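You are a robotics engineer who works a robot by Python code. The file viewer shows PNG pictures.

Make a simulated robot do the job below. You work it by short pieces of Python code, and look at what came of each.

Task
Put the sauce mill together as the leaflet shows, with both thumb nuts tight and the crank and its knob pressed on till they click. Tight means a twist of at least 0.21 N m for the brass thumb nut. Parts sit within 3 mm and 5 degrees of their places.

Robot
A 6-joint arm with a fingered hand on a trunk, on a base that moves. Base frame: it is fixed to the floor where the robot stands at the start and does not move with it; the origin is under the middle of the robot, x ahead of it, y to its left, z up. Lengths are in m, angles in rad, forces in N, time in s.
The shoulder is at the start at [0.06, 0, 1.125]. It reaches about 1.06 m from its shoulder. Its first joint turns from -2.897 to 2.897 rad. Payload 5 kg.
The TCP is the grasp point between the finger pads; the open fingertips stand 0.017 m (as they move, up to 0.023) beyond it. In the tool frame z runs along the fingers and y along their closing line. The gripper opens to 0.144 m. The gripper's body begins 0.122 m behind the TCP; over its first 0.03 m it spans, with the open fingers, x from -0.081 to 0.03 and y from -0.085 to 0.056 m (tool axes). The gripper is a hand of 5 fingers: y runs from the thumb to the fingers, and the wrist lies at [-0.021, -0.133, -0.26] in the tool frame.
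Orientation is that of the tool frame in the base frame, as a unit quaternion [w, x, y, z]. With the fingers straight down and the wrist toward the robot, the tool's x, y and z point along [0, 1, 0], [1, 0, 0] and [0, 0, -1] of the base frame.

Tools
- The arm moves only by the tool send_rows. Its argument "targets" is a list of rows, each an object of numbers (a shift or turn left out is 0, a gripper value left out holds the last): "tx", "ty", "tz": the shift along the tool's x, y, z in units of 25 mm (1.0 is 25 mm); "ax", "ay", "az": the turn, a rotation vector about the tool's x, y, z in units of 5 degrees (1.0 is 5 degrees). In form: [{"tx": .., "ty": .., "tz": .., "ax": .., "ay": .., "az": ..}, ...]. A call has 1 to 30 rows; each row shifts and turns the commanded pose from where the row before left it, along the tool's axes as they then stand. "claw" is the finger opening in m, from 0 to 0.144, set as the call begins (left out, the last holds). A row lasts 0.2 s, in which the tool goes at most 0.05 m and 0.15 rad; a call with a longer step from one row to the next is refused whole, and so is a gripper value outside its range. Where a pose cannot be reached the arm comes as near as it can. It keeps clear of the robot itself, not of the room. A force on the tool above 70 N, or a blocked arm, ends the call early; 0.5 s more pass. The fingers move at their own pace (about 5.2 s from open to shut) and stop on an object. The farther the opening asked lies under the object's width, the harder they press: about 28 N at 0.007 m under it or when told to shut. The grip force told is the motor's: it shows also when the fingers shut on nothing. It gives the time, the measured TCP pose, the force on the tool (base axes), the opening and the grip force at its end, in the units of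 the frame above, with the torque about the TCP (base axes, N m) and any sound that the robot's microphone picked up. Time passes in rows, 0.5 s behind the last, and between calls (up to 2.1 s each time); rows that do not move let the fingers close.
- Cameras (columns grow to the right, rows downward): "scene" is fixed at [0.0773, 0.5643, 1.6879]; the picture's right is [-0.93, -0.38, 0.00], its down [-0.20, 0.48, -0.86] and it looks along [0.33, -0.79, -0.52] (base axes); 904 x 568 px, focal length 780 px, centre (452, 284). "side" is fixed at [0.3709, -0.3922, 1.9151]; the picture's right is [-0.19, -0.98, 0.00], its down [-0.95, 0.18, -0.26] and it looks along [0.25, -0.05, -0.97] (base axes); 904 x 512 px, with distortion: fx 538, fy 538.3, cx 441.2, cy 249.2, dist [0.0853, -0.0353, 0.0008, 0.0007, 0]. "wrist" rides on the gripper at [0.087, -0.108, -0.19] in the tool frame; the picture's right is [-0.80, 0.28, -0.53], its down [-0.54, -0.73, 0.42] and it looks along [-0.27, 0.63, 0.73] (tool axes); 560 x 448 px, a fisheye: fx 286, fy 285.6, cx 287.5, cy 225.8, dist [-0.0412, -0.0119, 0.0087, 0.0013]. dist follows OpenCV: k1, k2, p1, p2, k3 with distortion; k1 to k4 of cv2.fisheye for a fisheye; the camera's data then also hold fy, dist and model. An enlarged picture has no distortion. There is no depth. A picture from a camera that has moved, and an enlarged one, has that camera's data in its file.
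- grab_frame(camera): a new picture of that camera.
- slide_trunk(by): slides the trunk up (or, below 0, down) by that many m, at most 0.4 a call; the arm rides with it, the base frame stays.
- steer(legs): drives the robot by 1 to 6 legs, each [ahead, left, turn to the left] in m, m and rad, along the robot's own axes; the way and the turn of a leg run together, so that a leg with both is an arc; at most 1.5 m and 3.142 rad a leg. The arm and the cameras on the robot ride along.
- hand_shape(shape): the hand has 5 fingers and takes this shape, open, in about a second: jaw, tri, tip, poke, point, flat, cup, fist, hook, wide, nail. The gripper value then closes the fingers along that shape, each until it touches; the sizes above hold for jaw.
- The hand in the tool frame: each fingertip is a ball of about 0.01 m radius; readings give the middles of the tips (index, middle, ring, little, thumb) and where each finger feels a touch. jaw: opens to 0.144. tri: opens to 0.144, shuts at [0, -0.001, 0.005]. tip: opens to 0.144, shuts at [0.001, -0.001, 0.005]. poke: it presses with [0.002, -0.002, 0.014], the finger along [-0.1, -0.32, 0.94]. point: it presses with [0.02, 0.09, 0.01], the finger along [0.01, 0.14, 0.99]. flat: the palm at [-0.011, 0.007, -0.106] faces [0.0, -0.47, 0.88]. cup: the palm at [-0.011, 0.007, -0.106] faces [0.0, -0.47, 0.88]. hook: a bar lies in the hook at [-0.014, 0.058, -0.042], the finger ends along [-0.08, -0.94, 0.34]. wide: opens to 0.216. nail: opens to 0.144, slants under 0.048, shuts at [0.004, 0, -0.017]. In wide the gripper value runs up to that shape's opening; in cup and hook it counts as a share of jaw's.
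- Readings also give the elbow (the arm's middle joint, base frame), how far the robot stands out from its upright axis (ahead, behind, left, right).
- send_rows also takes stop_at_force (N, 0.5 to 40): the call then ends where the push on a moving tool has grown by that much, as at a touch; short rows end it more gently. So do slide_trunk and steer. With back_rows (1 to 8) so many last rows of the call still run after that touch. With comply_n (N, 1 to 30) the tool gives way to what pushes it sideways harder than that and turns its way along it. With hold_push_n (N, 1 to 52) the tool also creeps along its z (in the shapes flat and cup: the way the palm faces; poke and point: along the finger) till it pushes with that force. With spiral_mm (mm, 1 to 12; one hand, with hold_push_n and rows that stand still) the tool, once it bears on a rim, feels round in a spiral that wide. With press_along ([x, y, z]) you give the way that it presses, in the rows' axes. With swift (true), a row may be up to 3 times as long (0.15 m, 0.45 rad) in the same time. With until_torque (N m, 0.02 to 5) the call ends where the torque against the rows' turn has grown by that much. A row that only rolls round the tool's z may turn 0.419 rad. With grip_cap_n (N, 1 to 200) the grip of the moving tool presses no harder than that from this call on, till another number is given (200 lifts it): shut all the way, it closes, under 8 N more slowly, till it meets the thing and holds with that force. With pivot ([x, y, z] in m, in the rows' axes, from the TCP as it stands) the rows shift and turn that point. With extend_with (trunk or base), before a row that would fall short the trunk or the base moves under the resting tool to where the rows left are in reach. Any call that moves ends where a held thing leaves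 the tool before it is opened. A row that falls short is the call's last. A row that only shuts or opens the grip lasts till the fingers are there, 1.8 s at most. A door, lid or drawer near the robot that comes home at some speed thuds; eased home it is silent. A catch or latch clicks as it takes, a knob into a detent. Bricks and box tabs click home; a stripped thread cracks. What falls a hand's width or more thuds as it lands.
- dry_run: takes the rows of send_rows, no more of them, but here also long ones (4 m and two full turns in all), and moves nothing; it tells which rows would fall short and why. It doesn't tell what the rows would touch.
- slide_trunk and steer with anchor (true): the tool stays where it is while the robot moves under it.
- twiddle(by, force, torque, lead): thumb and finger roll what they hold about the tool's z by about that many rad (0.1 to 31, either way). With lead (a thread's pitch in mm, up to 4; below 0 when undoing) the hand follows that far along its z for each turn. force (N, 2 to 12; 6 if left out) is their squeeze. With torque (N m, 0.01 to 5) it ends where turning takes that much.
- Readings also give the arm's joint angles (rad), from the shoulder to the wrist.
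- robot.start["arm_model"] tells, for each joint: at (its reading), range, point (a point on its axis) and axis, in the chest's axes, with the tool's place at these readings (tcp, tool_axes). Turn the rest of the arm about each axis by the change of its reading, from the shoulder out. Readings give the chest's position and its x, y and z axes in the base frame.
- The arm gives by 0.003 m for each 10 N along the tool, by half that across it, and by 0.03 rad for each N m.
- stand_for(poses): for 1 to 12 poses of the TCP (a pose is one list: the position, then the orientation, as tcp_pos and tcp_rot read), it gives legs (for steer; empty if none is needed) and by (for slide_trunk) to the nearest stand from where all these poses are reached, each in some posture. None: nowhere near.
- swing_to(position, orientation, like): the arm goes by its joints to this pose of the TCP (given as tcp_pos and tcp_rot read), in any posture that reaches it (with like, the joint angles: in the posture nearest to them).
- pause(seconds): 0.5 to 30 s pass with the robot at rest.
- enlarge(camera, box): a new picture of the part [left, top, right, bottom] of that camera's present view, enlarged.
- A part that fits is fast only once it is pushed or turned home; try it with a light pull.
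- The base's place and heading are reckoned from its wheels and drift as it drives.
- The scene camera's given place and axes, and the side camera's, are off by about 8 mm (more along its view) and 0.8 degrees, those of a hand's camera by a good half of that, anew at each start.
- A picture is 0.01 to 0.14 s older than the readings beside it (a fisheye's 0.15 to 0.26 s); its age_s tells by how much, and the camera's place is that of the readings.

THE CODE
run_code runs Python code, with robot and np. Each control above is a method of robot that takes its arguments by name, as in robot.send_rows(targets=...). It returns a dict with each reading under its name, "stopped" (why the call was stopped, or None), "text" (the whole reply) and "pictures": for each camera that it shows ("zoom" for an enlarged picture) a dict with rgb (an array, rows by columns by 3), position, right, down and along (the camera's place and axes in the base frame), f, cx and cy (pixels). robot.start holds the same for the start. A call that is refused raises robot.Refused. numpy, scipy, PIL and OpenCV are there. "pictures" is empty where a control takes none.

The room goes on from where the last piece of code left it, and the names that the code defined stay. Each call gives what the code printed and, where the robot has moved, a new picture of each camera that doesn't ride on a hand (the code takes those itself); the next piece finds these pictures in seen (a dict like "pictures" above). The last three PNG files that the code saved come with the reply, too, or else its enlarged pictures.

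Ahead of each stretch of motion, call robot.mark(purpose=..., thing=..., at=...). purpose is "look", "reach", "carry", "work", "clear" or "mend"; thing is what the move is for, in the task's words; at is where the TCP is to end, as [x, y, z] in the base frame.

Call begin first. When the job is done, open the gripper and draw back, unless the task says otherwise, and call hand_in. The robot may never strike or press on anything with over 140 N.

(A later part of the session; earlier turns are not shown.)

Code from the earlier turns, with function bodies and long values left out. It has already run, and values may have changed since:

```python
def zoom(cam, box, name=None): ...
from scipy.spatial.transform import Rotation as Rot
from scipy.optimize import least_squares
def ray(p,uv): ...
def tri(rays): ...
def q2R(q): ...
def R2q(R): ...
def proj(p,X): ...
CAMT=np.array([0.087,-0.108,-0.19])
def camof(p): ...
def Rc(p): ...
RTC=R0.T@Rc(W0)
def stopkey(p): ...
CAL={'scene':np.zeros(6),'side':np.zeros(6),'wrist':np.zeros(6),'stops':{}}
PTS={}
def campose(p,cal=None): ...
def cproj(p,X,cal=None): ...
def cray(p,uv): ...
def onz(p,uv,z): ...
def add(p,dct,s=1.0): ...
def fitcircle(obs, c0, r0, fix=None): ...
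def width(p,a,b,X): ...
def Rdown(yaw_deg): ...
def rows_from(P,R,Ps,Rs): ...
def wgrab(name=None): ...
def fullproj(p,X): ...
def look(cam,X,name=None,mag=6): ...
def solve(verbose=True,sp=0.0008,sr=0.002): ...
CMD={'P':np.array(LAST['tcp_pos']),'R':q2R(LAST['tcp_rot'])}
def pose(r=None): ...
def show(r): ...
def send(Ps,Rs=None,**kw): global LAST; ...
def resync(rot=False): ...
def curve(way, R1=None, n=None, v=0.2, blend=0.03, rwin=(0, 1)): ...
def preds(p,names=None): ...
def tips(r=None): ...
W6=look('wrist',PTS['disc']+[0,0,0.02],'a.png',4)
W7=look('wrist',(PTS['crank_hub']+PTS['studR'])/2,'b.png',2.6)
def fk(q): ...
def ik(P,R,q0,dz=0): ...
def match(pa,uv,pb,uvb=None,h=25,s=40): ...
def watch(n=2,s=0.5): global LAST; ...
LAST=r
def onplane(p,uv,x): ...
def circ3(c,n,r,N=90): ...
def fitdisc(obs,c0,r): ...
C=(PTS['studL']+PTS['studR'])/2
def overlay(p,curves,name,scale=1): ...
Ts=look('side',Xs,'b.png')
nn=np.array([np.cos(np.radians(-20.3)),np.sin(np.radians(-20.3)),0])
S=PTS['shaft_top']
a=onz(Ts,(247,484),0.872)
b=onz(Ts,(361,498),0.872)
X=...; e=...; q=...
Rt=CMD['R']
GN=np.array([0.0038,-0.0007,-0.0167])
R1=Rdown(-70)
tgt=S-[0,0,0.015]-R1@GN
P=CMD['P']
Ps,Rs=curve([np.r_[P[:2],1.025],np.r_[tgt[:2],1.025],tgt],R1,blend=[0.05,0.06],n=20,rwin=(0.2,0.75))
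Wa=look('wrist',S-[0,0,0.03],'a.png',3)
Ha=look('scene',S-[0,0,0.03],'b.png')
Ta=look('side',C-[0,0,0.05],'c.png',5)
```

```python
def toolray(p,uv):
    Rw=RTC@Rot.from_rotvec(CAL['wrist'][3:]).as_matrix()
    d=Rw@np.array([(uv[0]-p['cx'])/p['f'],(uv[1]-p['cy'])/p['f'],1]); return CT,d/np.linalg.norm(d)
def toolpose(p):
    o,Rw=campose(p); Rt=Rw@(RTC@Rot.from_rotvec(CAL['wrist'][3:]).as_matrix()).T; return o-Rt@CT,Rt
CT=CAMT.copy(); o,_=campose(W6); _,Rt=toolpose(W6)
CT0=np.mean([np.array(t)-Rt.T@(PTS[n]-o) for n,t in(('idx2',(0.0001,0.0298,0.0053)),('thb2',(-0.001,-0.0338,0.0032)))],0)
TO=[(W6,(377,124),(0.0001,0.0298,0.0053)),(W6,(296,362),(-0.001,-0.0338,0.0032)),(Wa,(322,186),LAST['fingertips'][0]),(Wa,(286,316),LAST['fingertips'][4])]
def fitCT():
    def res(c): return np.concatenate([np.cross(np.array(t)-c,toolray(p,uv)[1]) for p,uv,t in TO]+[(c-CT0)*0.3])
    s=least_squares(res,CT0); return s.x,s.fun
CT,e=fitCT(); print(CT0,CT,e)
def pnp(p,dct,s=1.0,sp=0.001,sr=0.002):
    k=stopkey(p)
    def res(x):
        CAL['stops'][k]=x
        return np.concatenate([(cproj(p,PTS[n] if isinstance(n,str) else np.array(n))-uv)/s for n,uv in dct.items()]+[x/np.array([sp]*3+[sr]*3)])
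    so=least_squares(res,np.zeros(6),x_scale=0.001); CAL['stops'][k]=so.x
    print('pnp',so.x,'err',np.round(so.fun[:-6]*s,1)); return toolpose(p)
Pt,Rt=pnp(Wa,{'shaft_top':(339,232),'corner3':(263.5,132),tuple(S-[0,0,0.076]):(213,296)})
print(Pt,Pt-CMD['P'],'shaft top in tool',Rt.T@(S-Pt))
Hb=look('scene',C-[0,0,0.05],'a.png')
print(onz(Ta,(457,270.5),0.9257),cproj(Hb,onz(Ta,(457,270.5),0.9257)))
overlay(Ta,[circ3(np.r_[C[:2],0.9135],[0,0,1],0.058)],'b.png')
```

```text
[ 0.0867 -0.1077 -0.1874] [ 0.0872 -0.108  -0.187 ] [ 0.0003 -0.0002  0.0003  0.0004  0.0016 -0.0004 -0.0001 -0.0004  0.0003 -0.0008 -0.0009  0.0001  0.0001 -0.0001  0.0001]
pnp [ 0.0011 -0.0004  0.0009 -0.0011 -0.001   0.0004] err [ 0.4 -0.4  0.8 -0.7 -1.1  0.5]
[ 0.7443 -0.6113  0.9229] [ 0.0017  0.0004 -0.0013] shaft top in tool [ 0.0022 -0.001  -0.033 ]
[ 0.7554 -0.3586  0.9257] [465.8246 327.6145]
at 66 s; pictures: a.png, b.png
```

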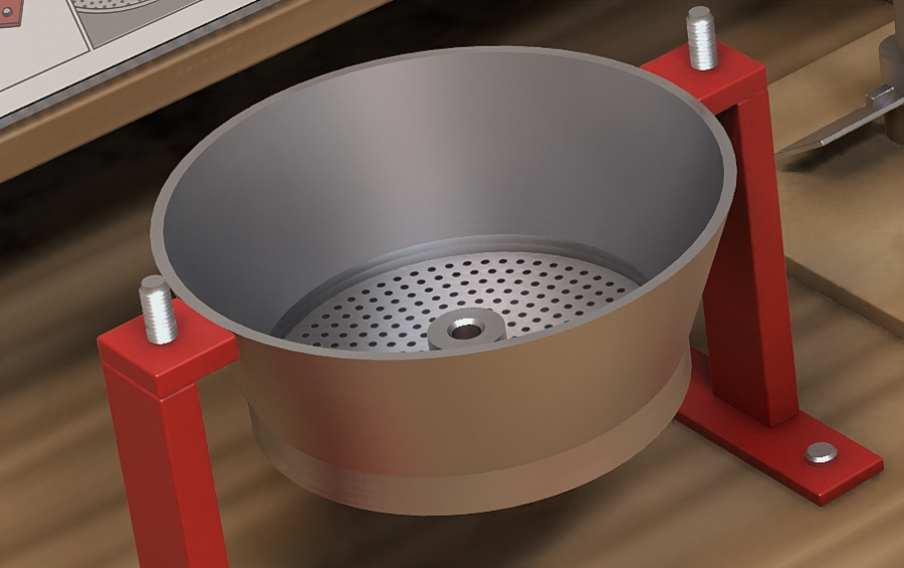

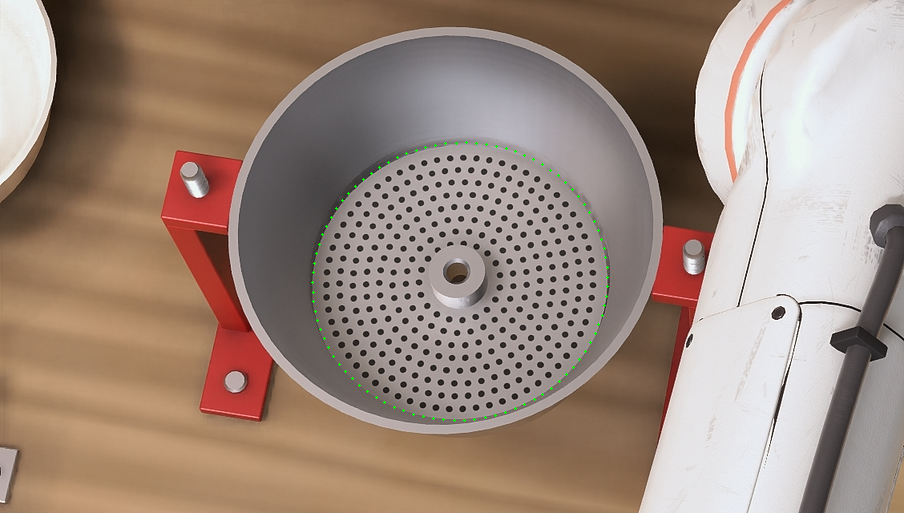

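```python
PTS['hub']=tri([cray(Ta,(457,270.5)),cray(Hb,(466,328))])[0]; print(PTS['hub'])
CMD['P']=Pt.copy()
tgt=CMD['P']+CMD['R']@[-0.0014,0,0]
r=send([tgt]*4,claw=0.0,grip_cap_n=6)
watch(2)
Wa=look('wrist',S-[0,0,0.03],'a.png',3)
```

```text
[ 0.7555 -0.3586  0.9256]
t: 67.7 | tcp_pos: [0.7444, -0.6117, 0.9221] | tcp_rot: [-0.003, 0.985, 0.174, 0.0] | ft_force: [0.6, -1.2, -0.4] | mean force: [0.32, -0.07, 0.44] | moment: [-0.02, 0.0, 0.01] | grip_width: 0.0051 | grip_force: 6.0 | shape: nail | fingertips: [[0.0045, 0.0111, -0.0165], [-0.0129, -0.0049, -0.0695], [-0.035, -0.0098, -0.0799], [-0.0509, -0.0102, -0.0887], [0.0028, -0.0167, -0.0182]] | touch: [[0.0048, 0.0021, -0.0164], -, -, -, [0.0049, -0.0075, -0.0176]] | joint angles: [0.45, 0.667, 0.0, 1.084, -0.84, 1.134, 0.677] | joints allow a turn about the tool's z of: [0.524, -1.571] | chest position: [0.022, -0.2091, 0.9633]
  meas-cmd mm [ 1.4  0.1 -0.8] rot deg [0.34 0.06 0.04] stopped None
68.2 [0.7444, -0.6117, 0.9221] w 0.004 gf 6.2 [0.0051, 0.0105, -0.0161] [0.003, -0.0155, -0.0174] mid [-0.0115, -0.0067, -0.0762] touch [[0.006, 0.0027, -0.0166], None, None, None, [0.0048, -0.0068, -0.0182]] F [0.2, 0.0, 0.08] [-0.01, 0.0, 0.0] 
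68.7 [0.7444, -0.6117, 0.9222] w 0.004 gf 6.0 [0.0051, 0.0105, -0.0161] [0.003, -0.0155, -0.0174] mid [-0.0115, -0.0044, -0.0825] touch [[0.0058, 0.0032, -0.0155], None, None, None, [0.0048, -0.007, -0.0179]] F [-0.18, -0.23, 0.05] [-0.01, -0.01, 0.03]
at 69 s; pictures: scene, side, a.png
```

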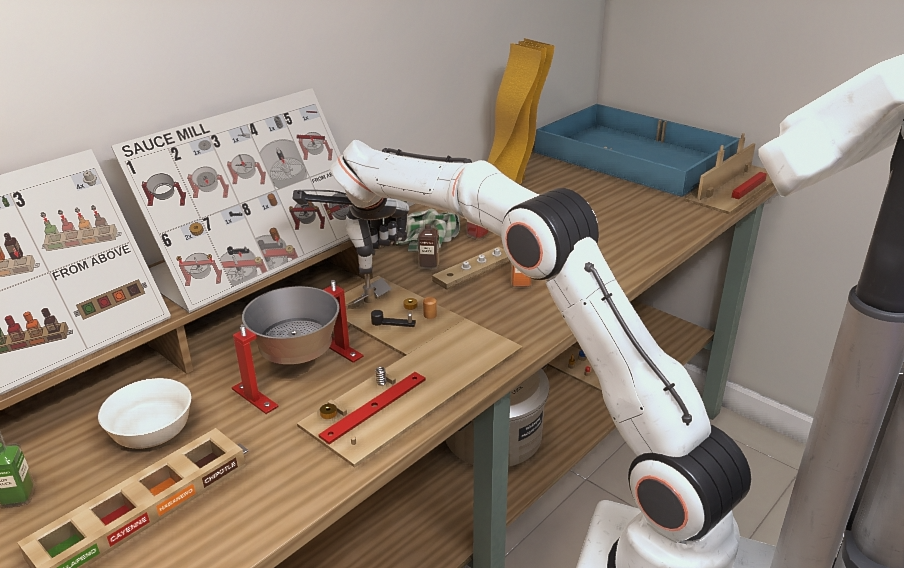

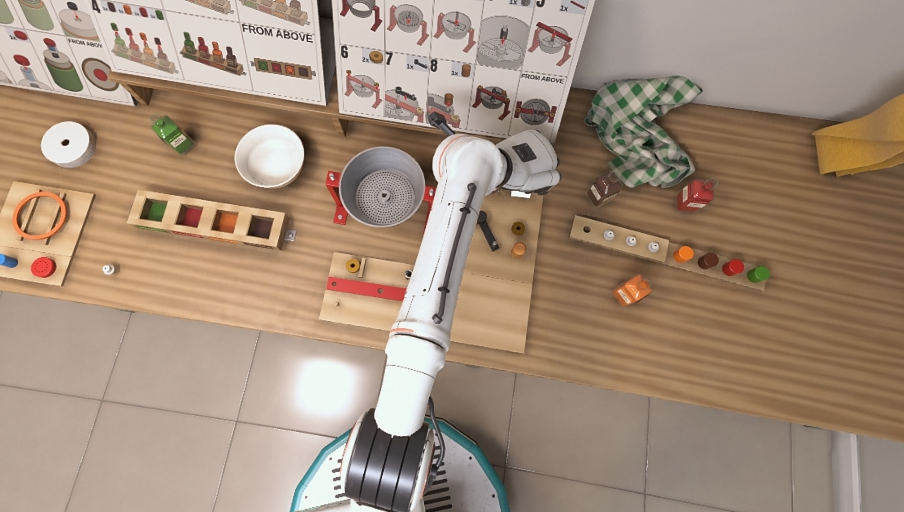

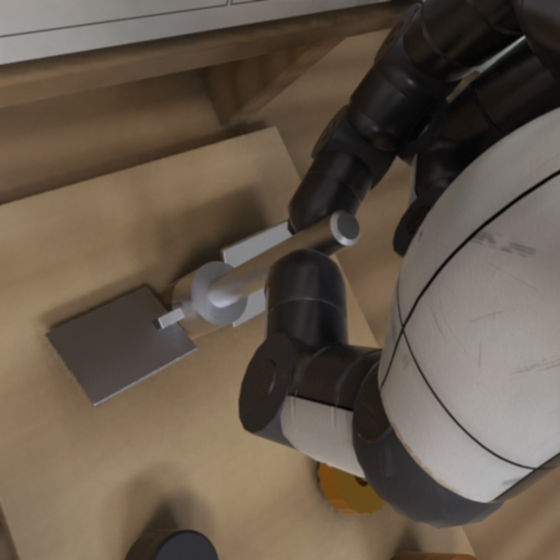

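```python
robot.mark(purpose='carry',thing='rotor with its shaft',at=[0.752,-0.361,0.985])
P=CMD['P']
r=send([P+[0,0,z] for z in (0.002,0.006,0.012,0.019,0.026)])
watch(2)
Wa=look('wrist',S-[0,0,0.01],'a.png',3); Ha=look('scene',S-[0,0,0.03],'b.png')
```

```text
t: 70.1 | tcp_pos: [0.7428, -0.6118, 0.9473] | tcp_rot: [-0.002, 0.985, 0.175, 0.0] | ft_force: [-0.4, 0.1, -0.4] | moment: [0.02, -0.01, 0.02] | grip_width: 0.0044 | grip_force: 5.6 | shape: nail | fingertips: [[0.0042, 0.0099, -0.0154], [-0.0131, -0.0031, -0.0818], [-0.0357, -0.0058, -0.0937], [-0.0521, -0.0087, -0.0999], [0.003, -0.0155, -0.0174]] | touch: [[0.0061, 0.0027, -0.0161], -, -, -, [0.0053, -0.0065, -0.0184]] | joint angles: [0.45, 0.66, 0.0, 1.033, -0.84, 1.196, 0.625] | joints allow a turn about the tool's z of: [0.524, -1.571] | chest position: [0.0208, -0.2115, 0.9646]
  meas-cmd mm [-0.2 -0.  -1.6] rot deg [0.23 0.04 0.15] stopped None
70.6 [0.7429, -0.6118, 0.9469] w 0.0044 gf 6.1 [0.0042, 0.0099, -0.0154] [0.003, -0.0155, -0.0174] mid [-0.0131, -0.0031, -0.0818] touch [[0.006, 0.0027, -0.0166], None, None, None, [0.0048, -0.0067, -0.0173]] F [0.23, 0.18, -0.78] [-0.02, -0.02, 0.01] 
71.1 [0.7429, -0.6118, 0.9469] w 0.0044 gf 5.7 [0.0042, 0.0099, -0.0154] [0.003, -0.0155, -0.0174] mid [-0.0131, -0.0031, -0.0818] touch [[0.0058, 0.002, -0.0157], None, None, None, [0.0051, -0.0071, -0.0183]] F [0.28, 0.03, -1.06] [-0.02, -0.01, -0.01]
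at 71 s; pictures: scene, side, a.png, b.png
```

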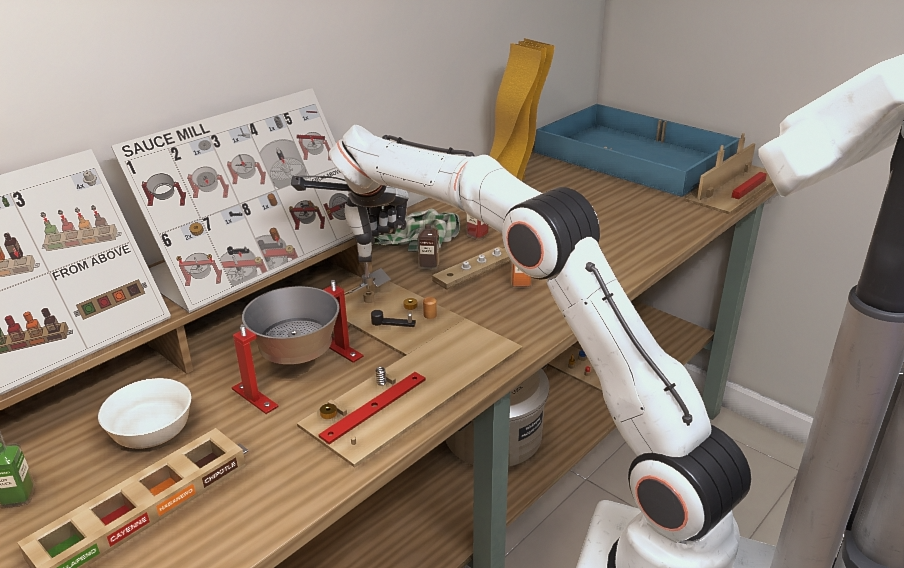

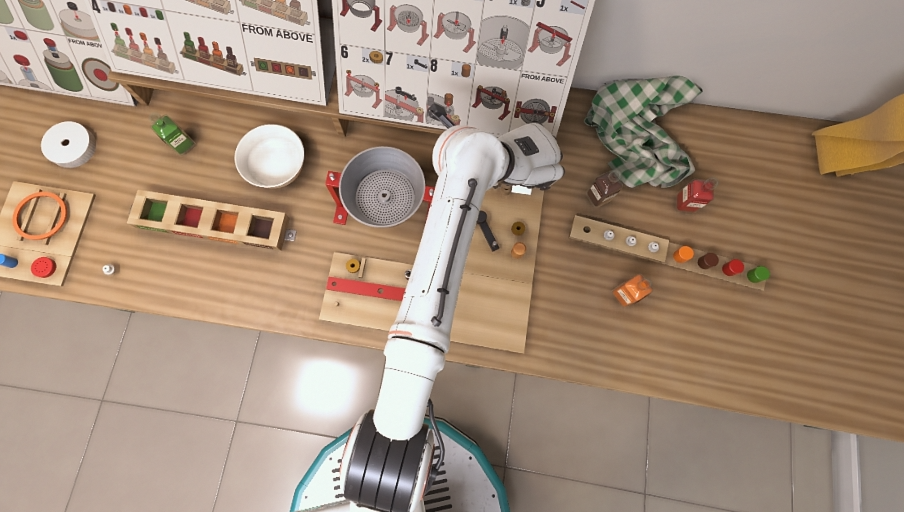

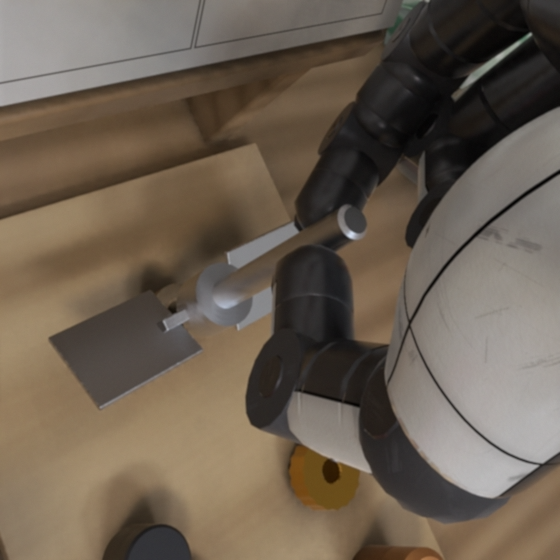

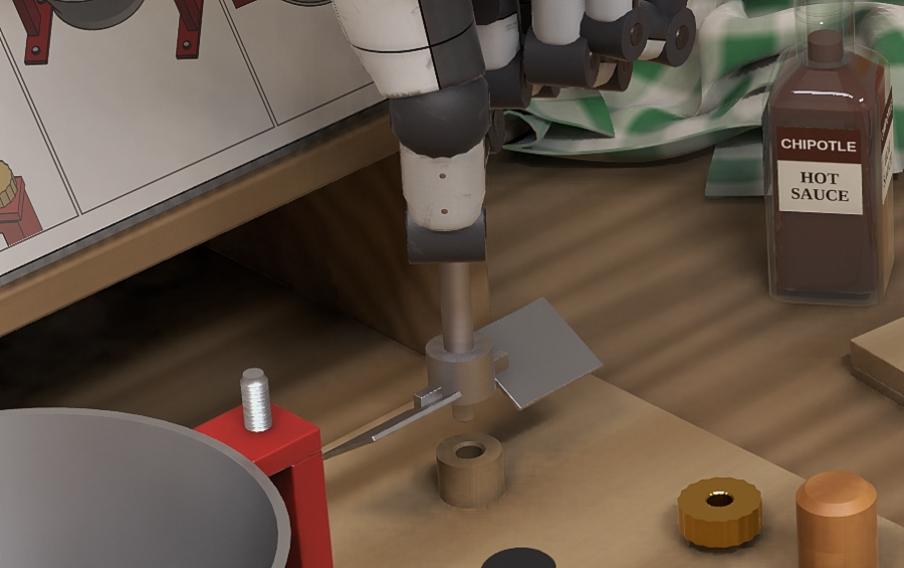

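```python
Pt,Rt=pnp(Wa,{'corner3':(256,143),'nutB':(331,471)})
ht,e=tri([cray(Wa,(224,294)),cray(Ha,(459,346))]); print(ht,e)
def along_ray_at_dist(p,uv,X,L,up=True):
    o,d=cray(p,uv); b=(X-o)@d; h=np.sqrt(max(L*L-(np.linalg.norm(X-o)**2-b*b),0)); return o+d*(b-h if up else b+h)
top=along_ray_at_dist(Wa,(352,222),ht,0.076); ax=(top-ht)/0.076; print(top,ax,np.degrees(ax[:2]))
a=onz(Wa,(49,339),ht[2]-0.026); b=onz(Wa,(150,290),ht[2]-0.026); yawb=np.degrees(np.arctan2(*(a-b)[1::-1])); print('blade',yawb)
a=onz(Ha,(520,408),ht[2]-0.026); b=onz(Ha,(602,366),ht[2]-0.026); print('blade',np.degrees(np.arctan2(*(a-b)[1::-1])))
print(Pt-CMD['P'])
pin=ht-ax*0.026; print('pin',pin,cproj(Ha,pin))
```

```text
pnp [ 0.0005 -0.      0.0002  0.0002 -0.0001  0.0014] err [-1.1 -0.2  0.8 -0.1]
[ 0.7451 -0.6068  0.906 ] [np.float64(0.0001130248162016484), np.float64(0.00011302481620169021)]
[ 0.7464 -0.6086  0.982 ] [ 0.0177 -0.0234  0.9996] [ 1.0125 -1.3395]
blade 72.55262328503495
blade 68.81629506807244
[-0.0006 -0.0011 -0.0015]
pin [ 0.7446 -0.6062  0.88  ] [464.3146 414.9637]
at 71 s; pictures: none, as the robot has not moved
```

```python
def upright(ax):
    v=np.cross(ax,[0,0,1.]); return Rot.from_rotvec(v/np.linalg.norm(v)*np.arcsin(np.linalg.norm(v))).as_matrix()
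dR=upright(ax); R1=dR@CMD['R']
goal=PTS['hub']+[0,0,0.008]
tgt=goal+dR@(CMD['P']-pin); print(tgt)
P=CMD['P']
Ps,Rs=curve([np.r_[P[:2]+[-0.004,0.003],1.10],np.r_[tgt[:2],1.10],tgt],R1,blend=[0.09,0.045],n=24,rwin=(0.1,0.7))
print(robot.dry_run(targets=rows_from(CMD['P'],CMD['R'],Ps,Rs))['text'][:100])
print(np.round([p-(tgt-goal) for p in Ps[6:20]],3))
```

```text
[ 0.7526 -0.3625  1.0025]
every row is in reach
fingertips at the last pose, as now bent (base frame): [[0.759, -0.37, 1.017],
[[ 0.744 -0.603  0.971]
 [ 0.743 -0.594  0.993]
 [ 0.744 -0.578  1.013]
 [ 0.745 -0.555  1.025]
 [ 0.746 -0.528  1.03 ]
 [ 0.748 -0.5    1.031]
 [ 0.749 -0.473  1.031]
 [ 0.751 -0.445  1.031]
 [ 0.752 -0.419  1.031]
 [ 0.754 -0.393  1.03 ]
 [ 0.755 -0.372  1.021]
 [ 0.755 -0.361  1.003]
 [ 0.755 -0.359  0.983]
 [ 0.755 -0.359  0.967]]
at 71 s; pictures: scene, side
```

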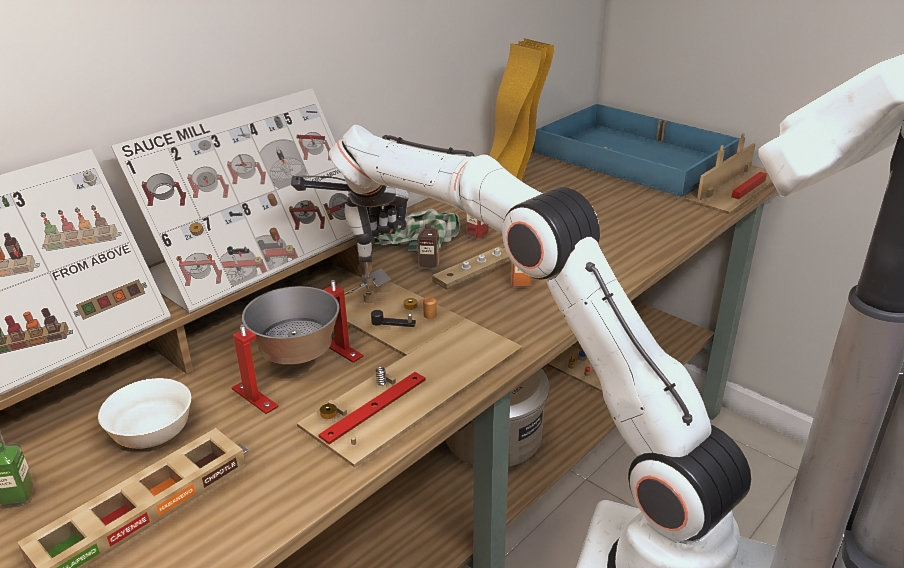

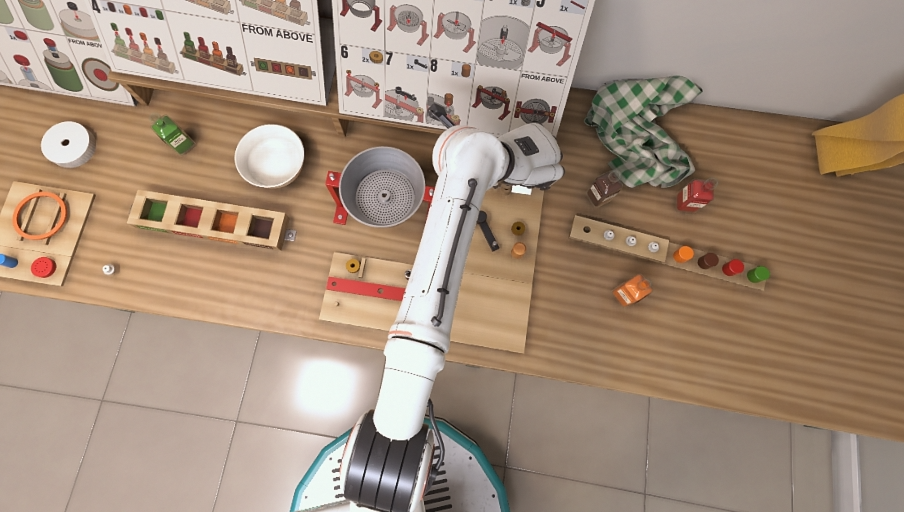

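```python
robot.mark(purpose='carry',thing='rotor with its shaft',at=list(map(float,tgt-[0,0,0.018])))
r=send(Ps,Rs)
Wa=look('wrist',C-[0,0,0.02],'a.png',2.2); Wb=look('wrist',C-[0,0,0.02],'c.png',4); Ha=look('scene',C-[0,0,0.03],'b.png')
print(preds(Wa),preds(Wb),preds(Ha))
```

```text
t: 76.2 | tcp_pos: [0.7514, -0.3616, 1.0002] | tcp_rot: [0.01, 0.984, 0.175, 0.007] | ft_force: [0.1, -0.2, -1.4] | moment: [-0.01, -0.01, 0.01] | grip_width: 0.0044 | grip_force: 6.1 | shape: nail | fingertips: [[0.0042, 0.0099, -0.0154], [-0.0131, -0.0031, -0.0818], [-0.0357, -0.0058, -0.0937], [-0.0521, -0.0087, -0.0999], [0.003, -0.0155, -0.0174]] | touch: [[0.0064, 0.0031, -0.0159], -, -, -, [0.0049, -0.0075, -0.0177]] | joint angles: [0.051, 0.447, 0.0, 1.237, -1.066, 1.454, 0.909] | joints allow a turn about the tool's z of: [0.698, -2.443] | chest position: [0.0212, -0.2097, 0.9654]
  meas-cmd mm [-1.2  0.9 -2.3] rot deg [0.35 0.03 0.17] stopped None
{'barM': (360, 509), 'barR': (443, 421), 'boltL': (111, 396), 'boltR': (347, 266), 'corner1': (162, 530), 'corner3': (417, 64), 'crank_hub': (415, 181), 'crank_pin': (464, 218), 'disc': (523, 333), 'hole': (509, 131), 'knob_top': (500, 204), 'nutA': (260, 519), 'nutB': (461, 171), 'shaft_top': (467, 67), 'spring': (404, 403), 'studL': (140, 298), 'studR': (437, 169), 'hub': (277, 247)} {'boltR': (379, 339), 'crank_hub': (526, 153), 'hub': (225, 298)} {'boltR': (827, 511), 'studL': (159, 343), 'studR': (705, 73), 'hub': (472, 388)}
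at 76 s; pictures: scene, side, a.png, c.png, b.png
```

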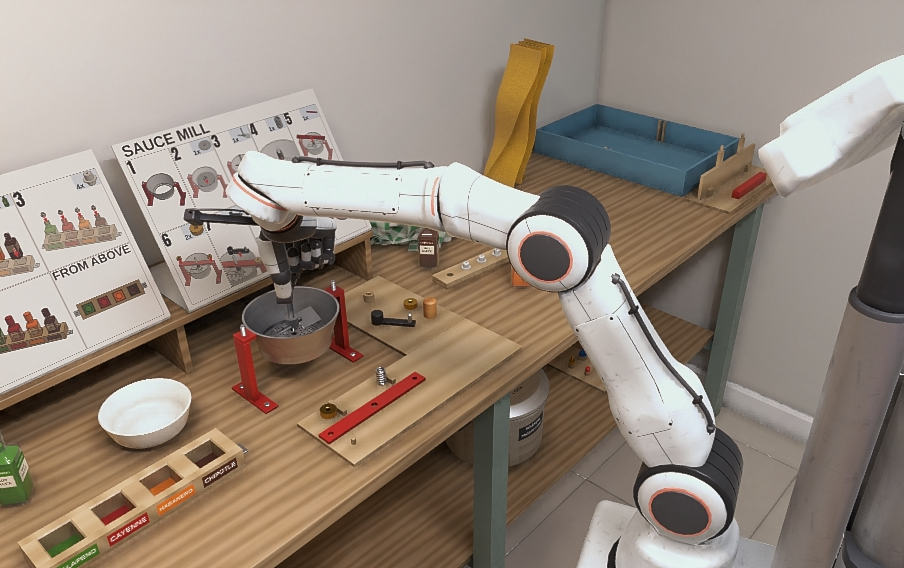

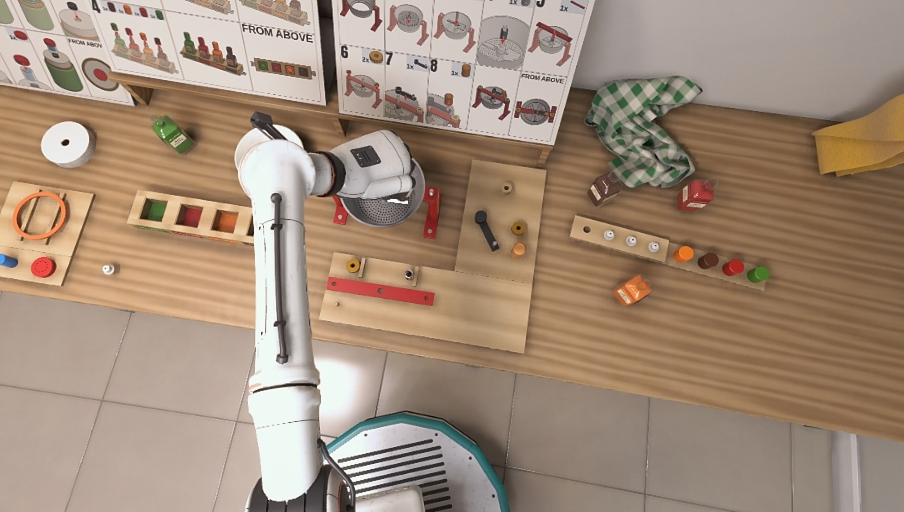

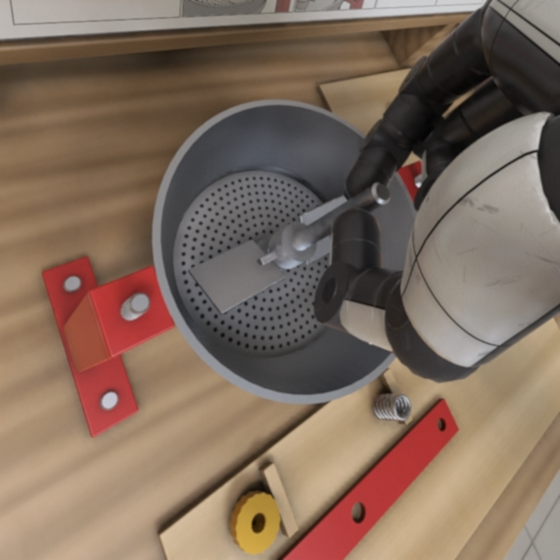

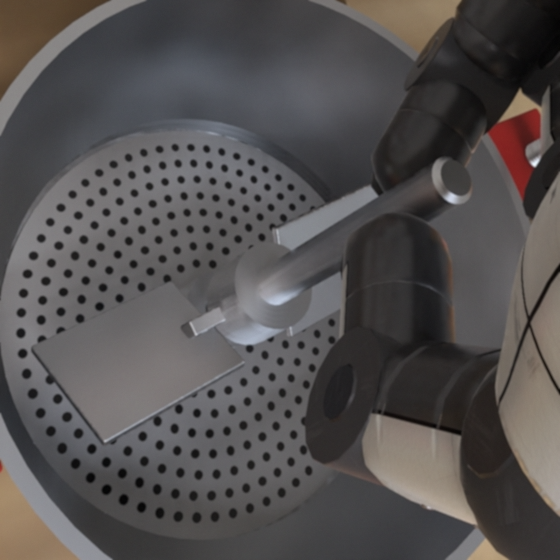

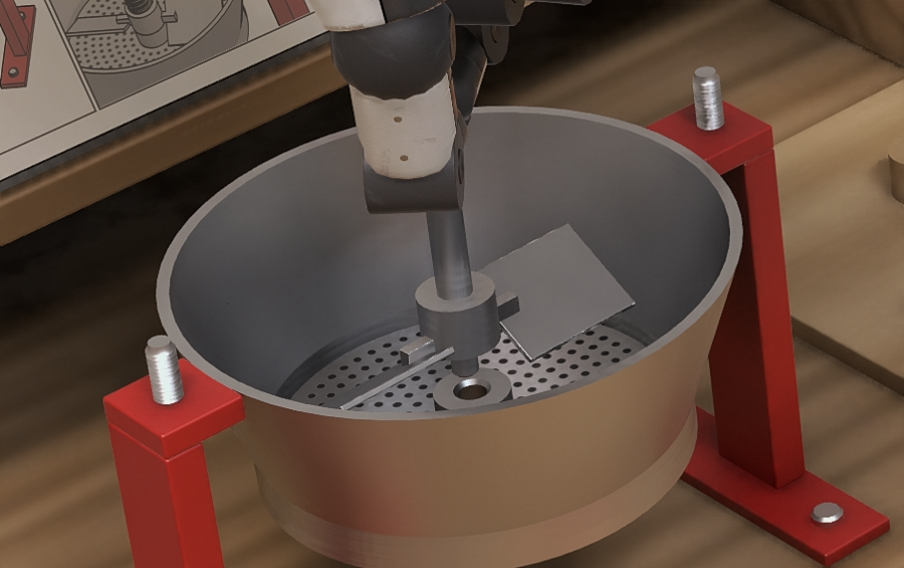

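```python
ob={'barM':(359,512),'barR':(442,425),'boltL':(109.5,400),'nutA':(259,522.5),'spring':(402,407),'studL':(140,302.5)}
add(Wa,ob)
Pt,Rt=pnp(Wa,ob)
ht,e=tri([cray(Wb,(273.5,286)),cray(Ha,(455.5,291))]); print(ht,e)
top=along_ray_at_dist(Wb,(455,180),ht,0.076); ax=(top-ht)/0.076; print(top,ax,np.degrees(ax[:2]))
pin=ht-ax*0.026; print('pin',pin,cproj(Ha,pin),PTS['hub']-pin,Pt-CMD['P'])
overlay(Wb,[circ3(np.r_[PTS['hub'][:2],0.9135],[0,0,1],0.058),circ3(ht,ax,0.011,30),circ3(np.r_[C[:2],0.9705],[0,0,1],0.077),circ3(np.r_[PTS['hub'][:2],0.9135],[0,0,1],0.011,30)],'a.png',1.6)
```

```text
pnp [ 0.0011 -0.0005  0.001  -0.0023  0.0003  0.0021] err [ 0.2  0.3  0.3 -1.   0.2 -0.2 -0.2  0.3  1.1 -0.6 -0.8 -0. ]
[ 0.7543 -0.355   0.9609] [np.float64(0.0004843651770979891), np.float64(0.0004843651770978875)]
[ 0.7544 -0.3576  1.0368] [ 0.0022 -0.035   0.9994] [ 0.1237 -2.007 ]
pin [ 0.7542 -0.3541  0.9349] [463.3051 370.4444] [ 0.0012 -0.0045 -0.0093] [-0.0009  0.0021  0.0011]
at 76 s; pictures: a.png
```

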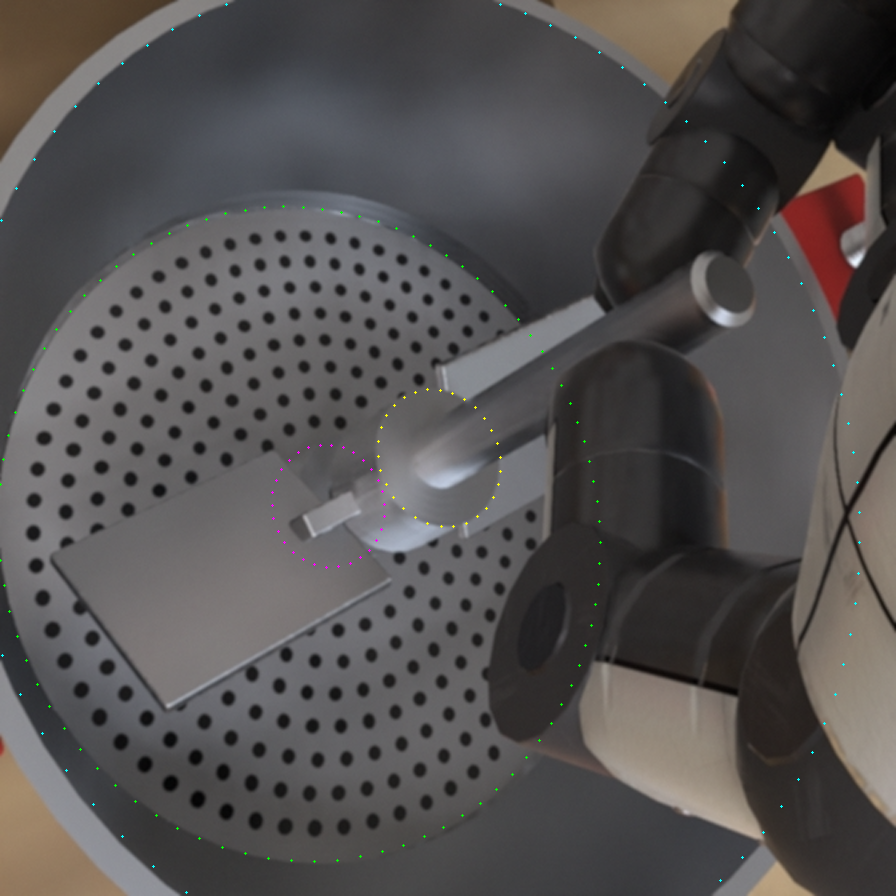

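```python
CMD['P']=Pt.copy(); P=CMD['P']; d=np.array([0.0012,-0.0043,0])
way=[P+d*0.3+[0,0,-0.001],P+d*0.7+[0,0,-0.0025],P+d+[0,0,-0.0045],P+d+[0,0,-0.007],P+d+[0,0,-0.009],P+d+[0,0,-0.011],P+d+[0,0.0003,-0.013],P+d+[0,0.001,-0.015],P+d+[0,0.0017,-0.017],P+d+[0,0.0024,-0.019],P+d+[0,0.003,-0.021],P+d+[0,0.003,-0.0225]]
r=send(way,stop_at_force=3)
Wb=look('wrist',C-[0,0,0.02],'c.png',4); Ha=look('scene',C-[0,0,0.03],'b.png')
print(cproj(Ha,PTS['hub']+[0,0,0.016]),cproj(Wb,PTS['hub']+[0,0,0.016]),cproj(Wb,PTS['hub']+[0,0,0.092]))
```

```text
t: 79.3 | tcp_pos: [0.7523, -0.3651, 0.982] | tcp_rot: [0.011, 0.984, 0.175, 0.008] | ft_force: [0.1, -0.1, 0.3] | moment: [-0.01, 0.01, 0.03] | grip_width: 0.0042 | grip_force: 5.9 | shape: nail | fingertips: [[0.0052, 0.0105, -0.0167], [-0.0131, -0.0031, -0.0818], [-0.0357, -0.0058, -0.0937], [-0.0521, -0.0087, -0.0999], [0.003, -0.0155, -0.0174]] | touch: [[0.0058, 0.0026, -0.016], -, -, -, [0.0053, -0.007, -0.0181]] | joint angles: [0.056, 0.454, 0.0, 1.276, -1.058, 1.405, 0.951] | joints allow a turn about the tool's z of: [0.698, -2.443] | chest position: [0.0211, -0.2096, 0.9654] | stopped in row 12: the force on the tool changed by as much as was asked; the commanded pose now lies on the row's line, as far along as the tool got
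  meas-cmd mm [-0.6 -3.4  0.9] rot deg [ 0.26 -0.11  0.17] stopped stopped in row 12: the force on the tool changed by as much as was asked; the commanded pose now lies on the row's line, as far along as the tool got
[465.4244 341.6272] [238.4881 287.4463] [414.6204 188.0768]
at 79 s; pictures: scene, side, c.png, b.png
```

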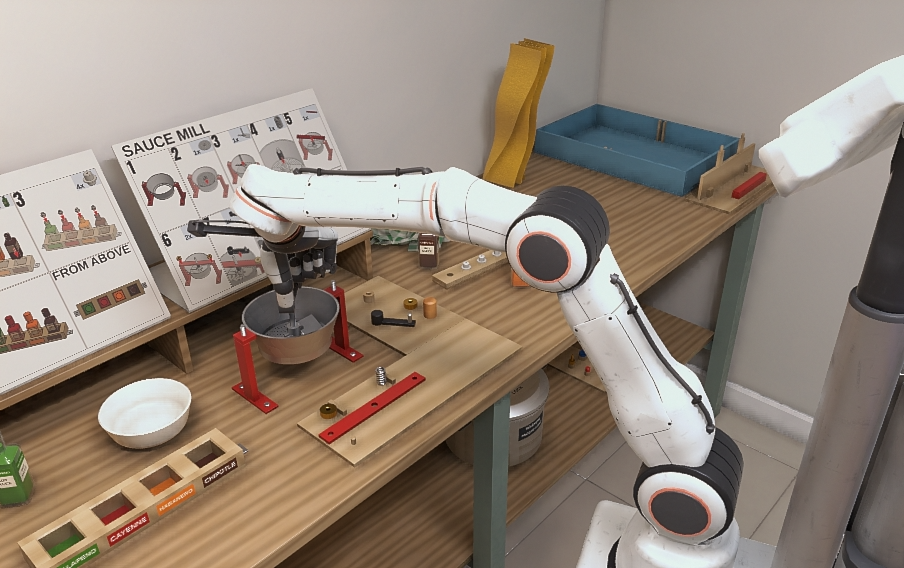

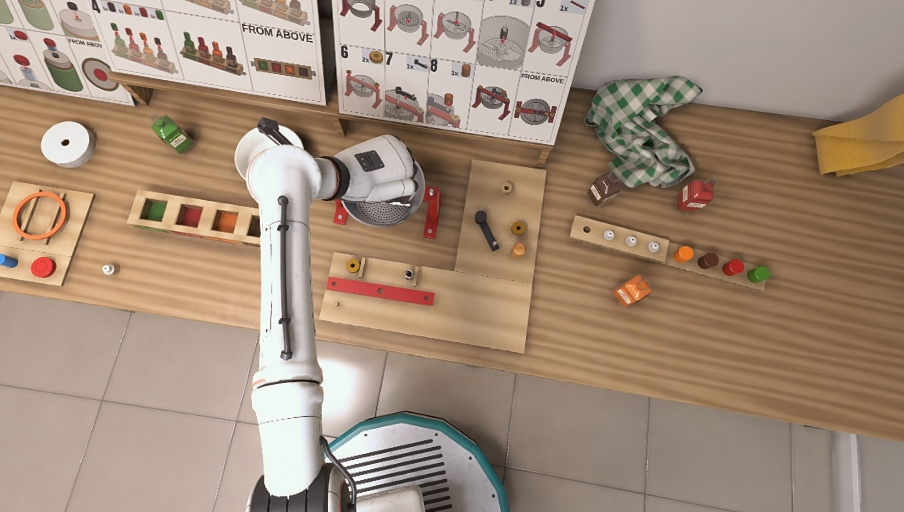

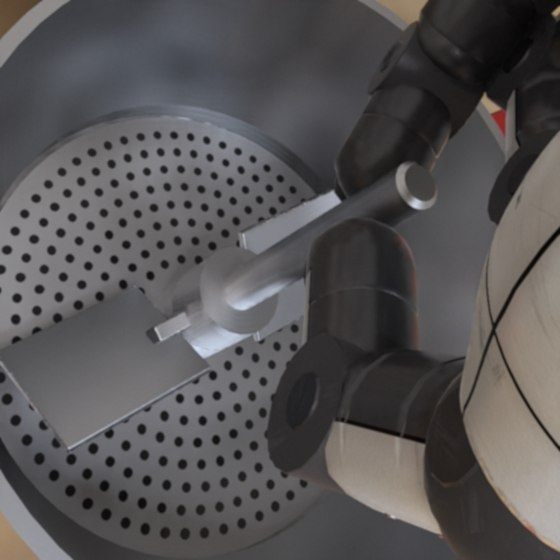

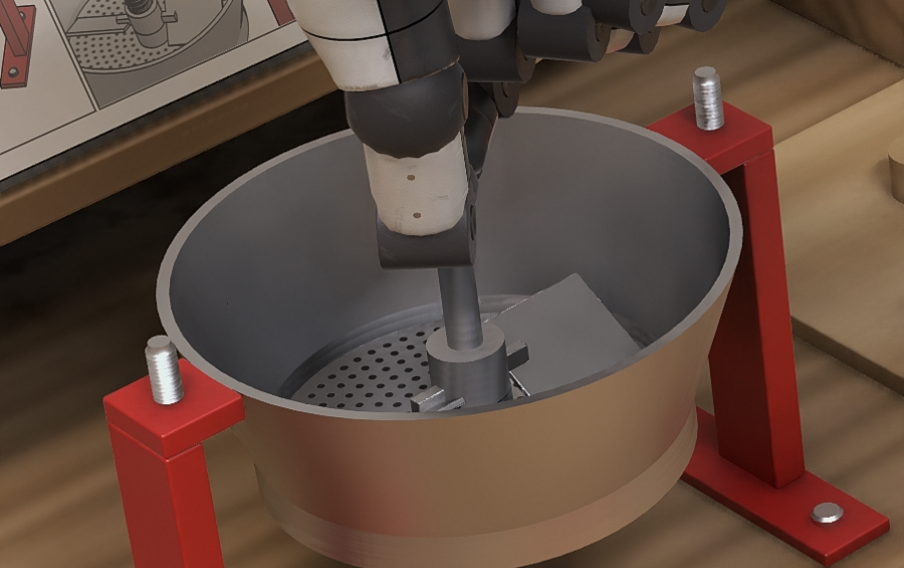

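```python
CMD['P']=np.array([0.7527,-0.363,0.9835]); P=CMD['P']
robot.mark(purpose='clear',thing='rotor with its shaft',at=[float(P[0]),float(P[1]),1.03])
r=send([P],claw=0.027)
R1=Rdown(-35); SP=PTS['spring']; ZB=0.8486
tgt=np.r_[SP[:2],ZB+0.0215]-R1@GN
robot.mark(purpose='reach',thing='spring',at=list(map(float,tgt)))
Ps,Rs=curve([np.r_[P[:2],1.05],np.r_[tgt[:2]+[-0.012,-0.002],1.02],np.r_[tgt[:2],0.90],tgt+[0,0,0.003]],R1,blend=[0.03,0.06,0.03],n=19,rwin=(0.18,0.7))
r=send(Ps,Rs)
Wa=look('wrist',SP,'a.png',2.2); Ha=look('scene',SP+[0,0,0.01],'b.png'); Hb=look('scene',C,'c.png')
print(preds(Wa),[cproj(Wa,t) for t in tips()],[cproj(Ha,t) for t in tips()])
```

```text
t: 81.0 | tcp_pos: [0.7523, -0.3652, 0.9818] | tcp_rot: [0.011, 0.984, 0.175, 0.008] | ft_force: [-0.1, -0.2, -1.4] | mean force: [-0.15, 0.04, 0.39] | moment: [-0.02, -0.01, -0.02] | grip_width: 0.0284 | grip_force: 0.0 | shape: nail | fingertips: [[0.0037, 0.0248, -0.0159], [-0.0123, -0.005, -0.0665], [-0.0344, -0.0116, -0.0804], [-0.0508, -0.0114, -0.0876], [0.0028, -0.0248, -0.0176]] | joint angles: [0.056, 0.454, 0.0, 1.276, -1.058, 1.405, 0.951] | joints allow a turn about the tool's z of: [0.698, -2.443] | chest position: [0.0211, -0.2097, 0.9654]
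  meas-cmd mm [-0.4 -2.2 -1.7] rot deg [ 0.26 -0.11  0.17] stopped None
t: 85.3 | tcp_pos: [0.5996, -0.3805, 0.8542] | tcp_rot: [-0.002, 0.887, 0.461, -0.001] | ft_force: [-0.5, 0.7, 0.1] | moment: [0.0, -0.02, -0.05] | grip_width: 0.0284 | grip_force: 0.1 | shape: nail | fingertips: [[0.0037, 0.0248, -0.0159], [-0.0123, -0.005, -0.0665], [-0.034, -0.0102, -0.0783], [-0.0504, -0.0118, -0.0866], [0.0028, -0.0248, -0.0176]] | joint angles: [0.278, 0.042, 0.0, 2.135, -0.648, 0.464, 0.651] | joints allow a turn about the tool's z of: [3.491, 0.0] | chest position: [0.0202, -0.2092, 0.9653]
  meas-cmd mm [-0.8 -0.2 -2.2] rot deg [ 0.15  0.21 -0.08] stopped None
{'barM': (117, 323), 'barR': (313, 365), 'boltR': (286, 116), 'corner3': (477, 65), 'crank_hub': (421, 109), 'crank_pin': (470, 189), 'disc': (501, 388), 'knob_top': (532, 212), 'nutB': (487, 164), 'spring': (270, 247)} [array([276.8649, 208.0107]), array([250.516, 301.689])] [array([423.5099, 292.472 ]), array([509.0324, 374.6343])]
at 85 s; pictures: scene, side, a.png, b.png, c.png
```

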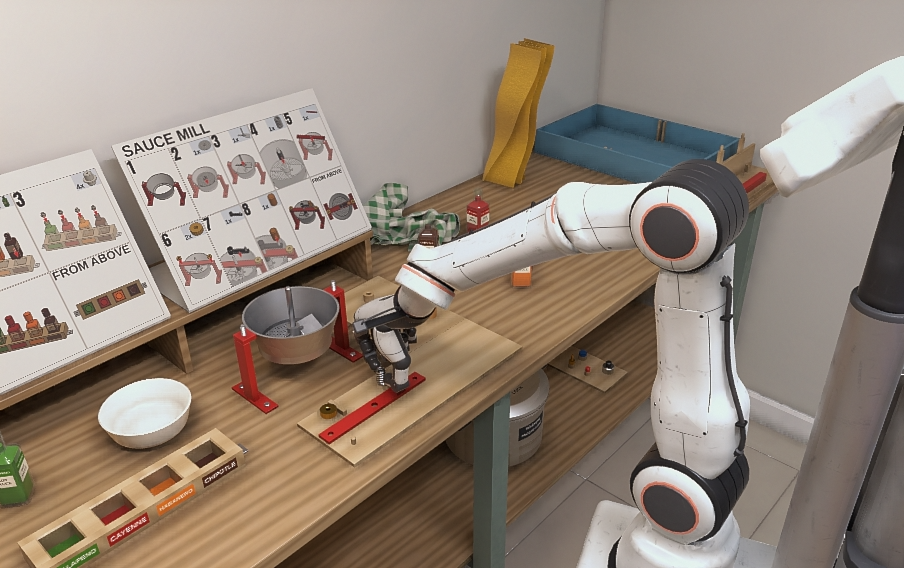

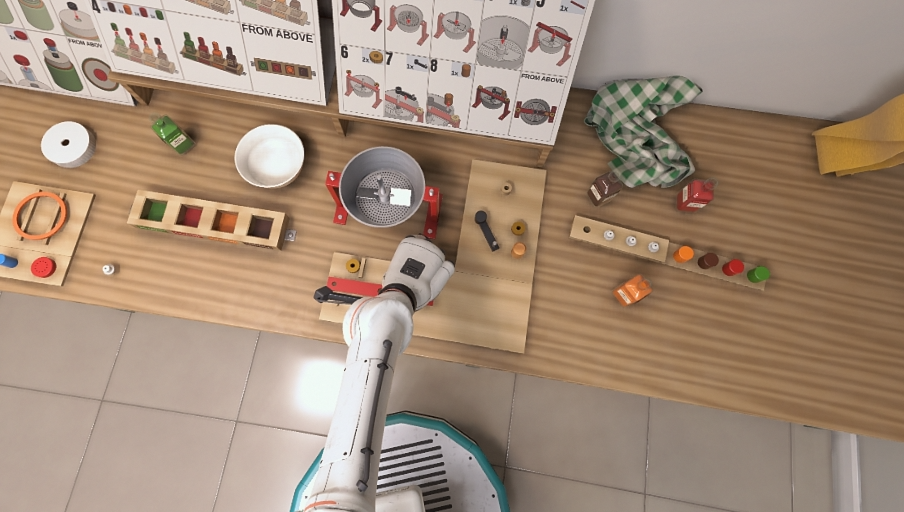

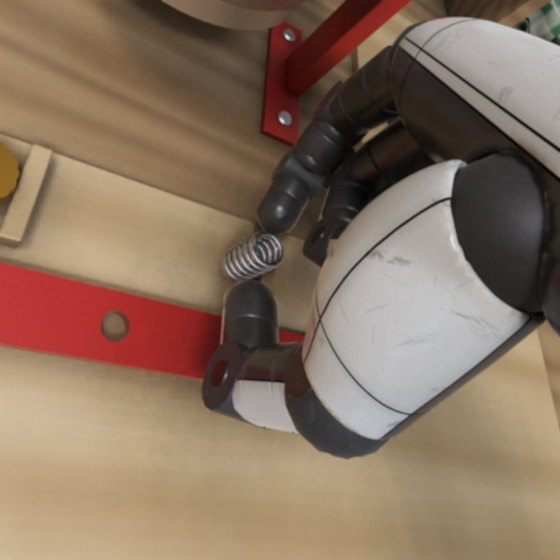

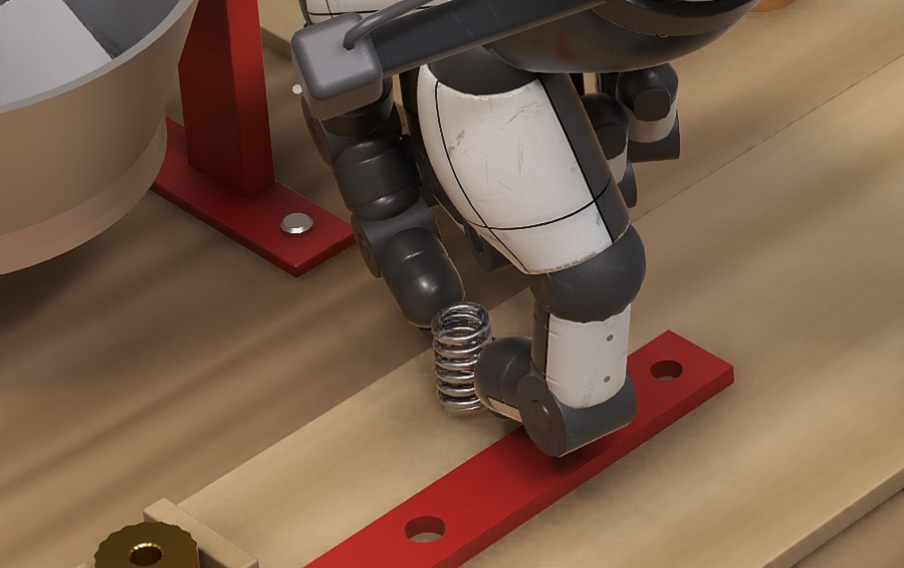

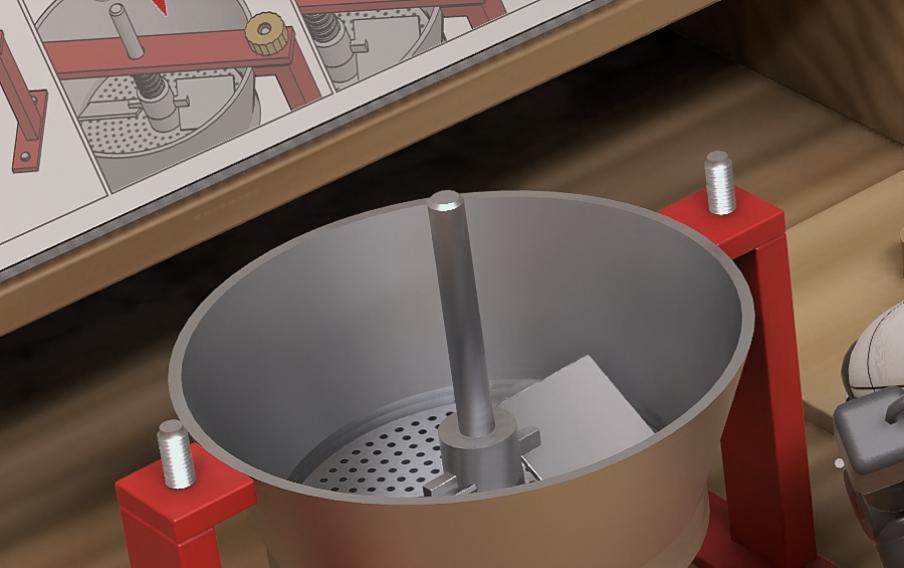

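```python
ob={'barM':(115,326),'boltR':(285,118),'spring':(268,249)}
add(Wa,ob); Pt,Rt=pnp(Wa,ob); print(Pt-CMD['P'],'spring in tool',Rt.T@(SP-Pt))
a,e=tri([cray(Wa,(278,212)),cray(Ha,(430,294))]); b,e2=tri([cray(Wa,(250,305)),cray(Ha,(514,374))]); print(Rt.T@(a-Pt),Rt.T@(b-Pt),e,e2)
Tb=look('side',C,'a.png'); print(cproj(Tb,PTS['hub']+[0,0,0.092]),cproj(Hb,PTS['hub']+[0,0,0.092]))
```

```text
pnp [ 0.0006 -0.0006  0.0004 -0.0006 -0.0006  0.0003] err [ 0.2 -0.1 -0.1 -0.2  0.1 -0. ]
[-0.0018 -0.     -0.0015] spring in tool [ 0.0048  0.0006 -0.0217]
[ 0.0009  0.0281 -0.0119] [ 0.0019 -0.0236 -0.0162] [np.float64(3.132216072291503e-05), np.float64(3.1322160723012525e-05)] [np.float64(0.00034244895673222044), np.float64(0.000342448956732099)]
[446.2221 227.7584] [445.7207 196.9482]
at 85 s; pictures: a.png
```

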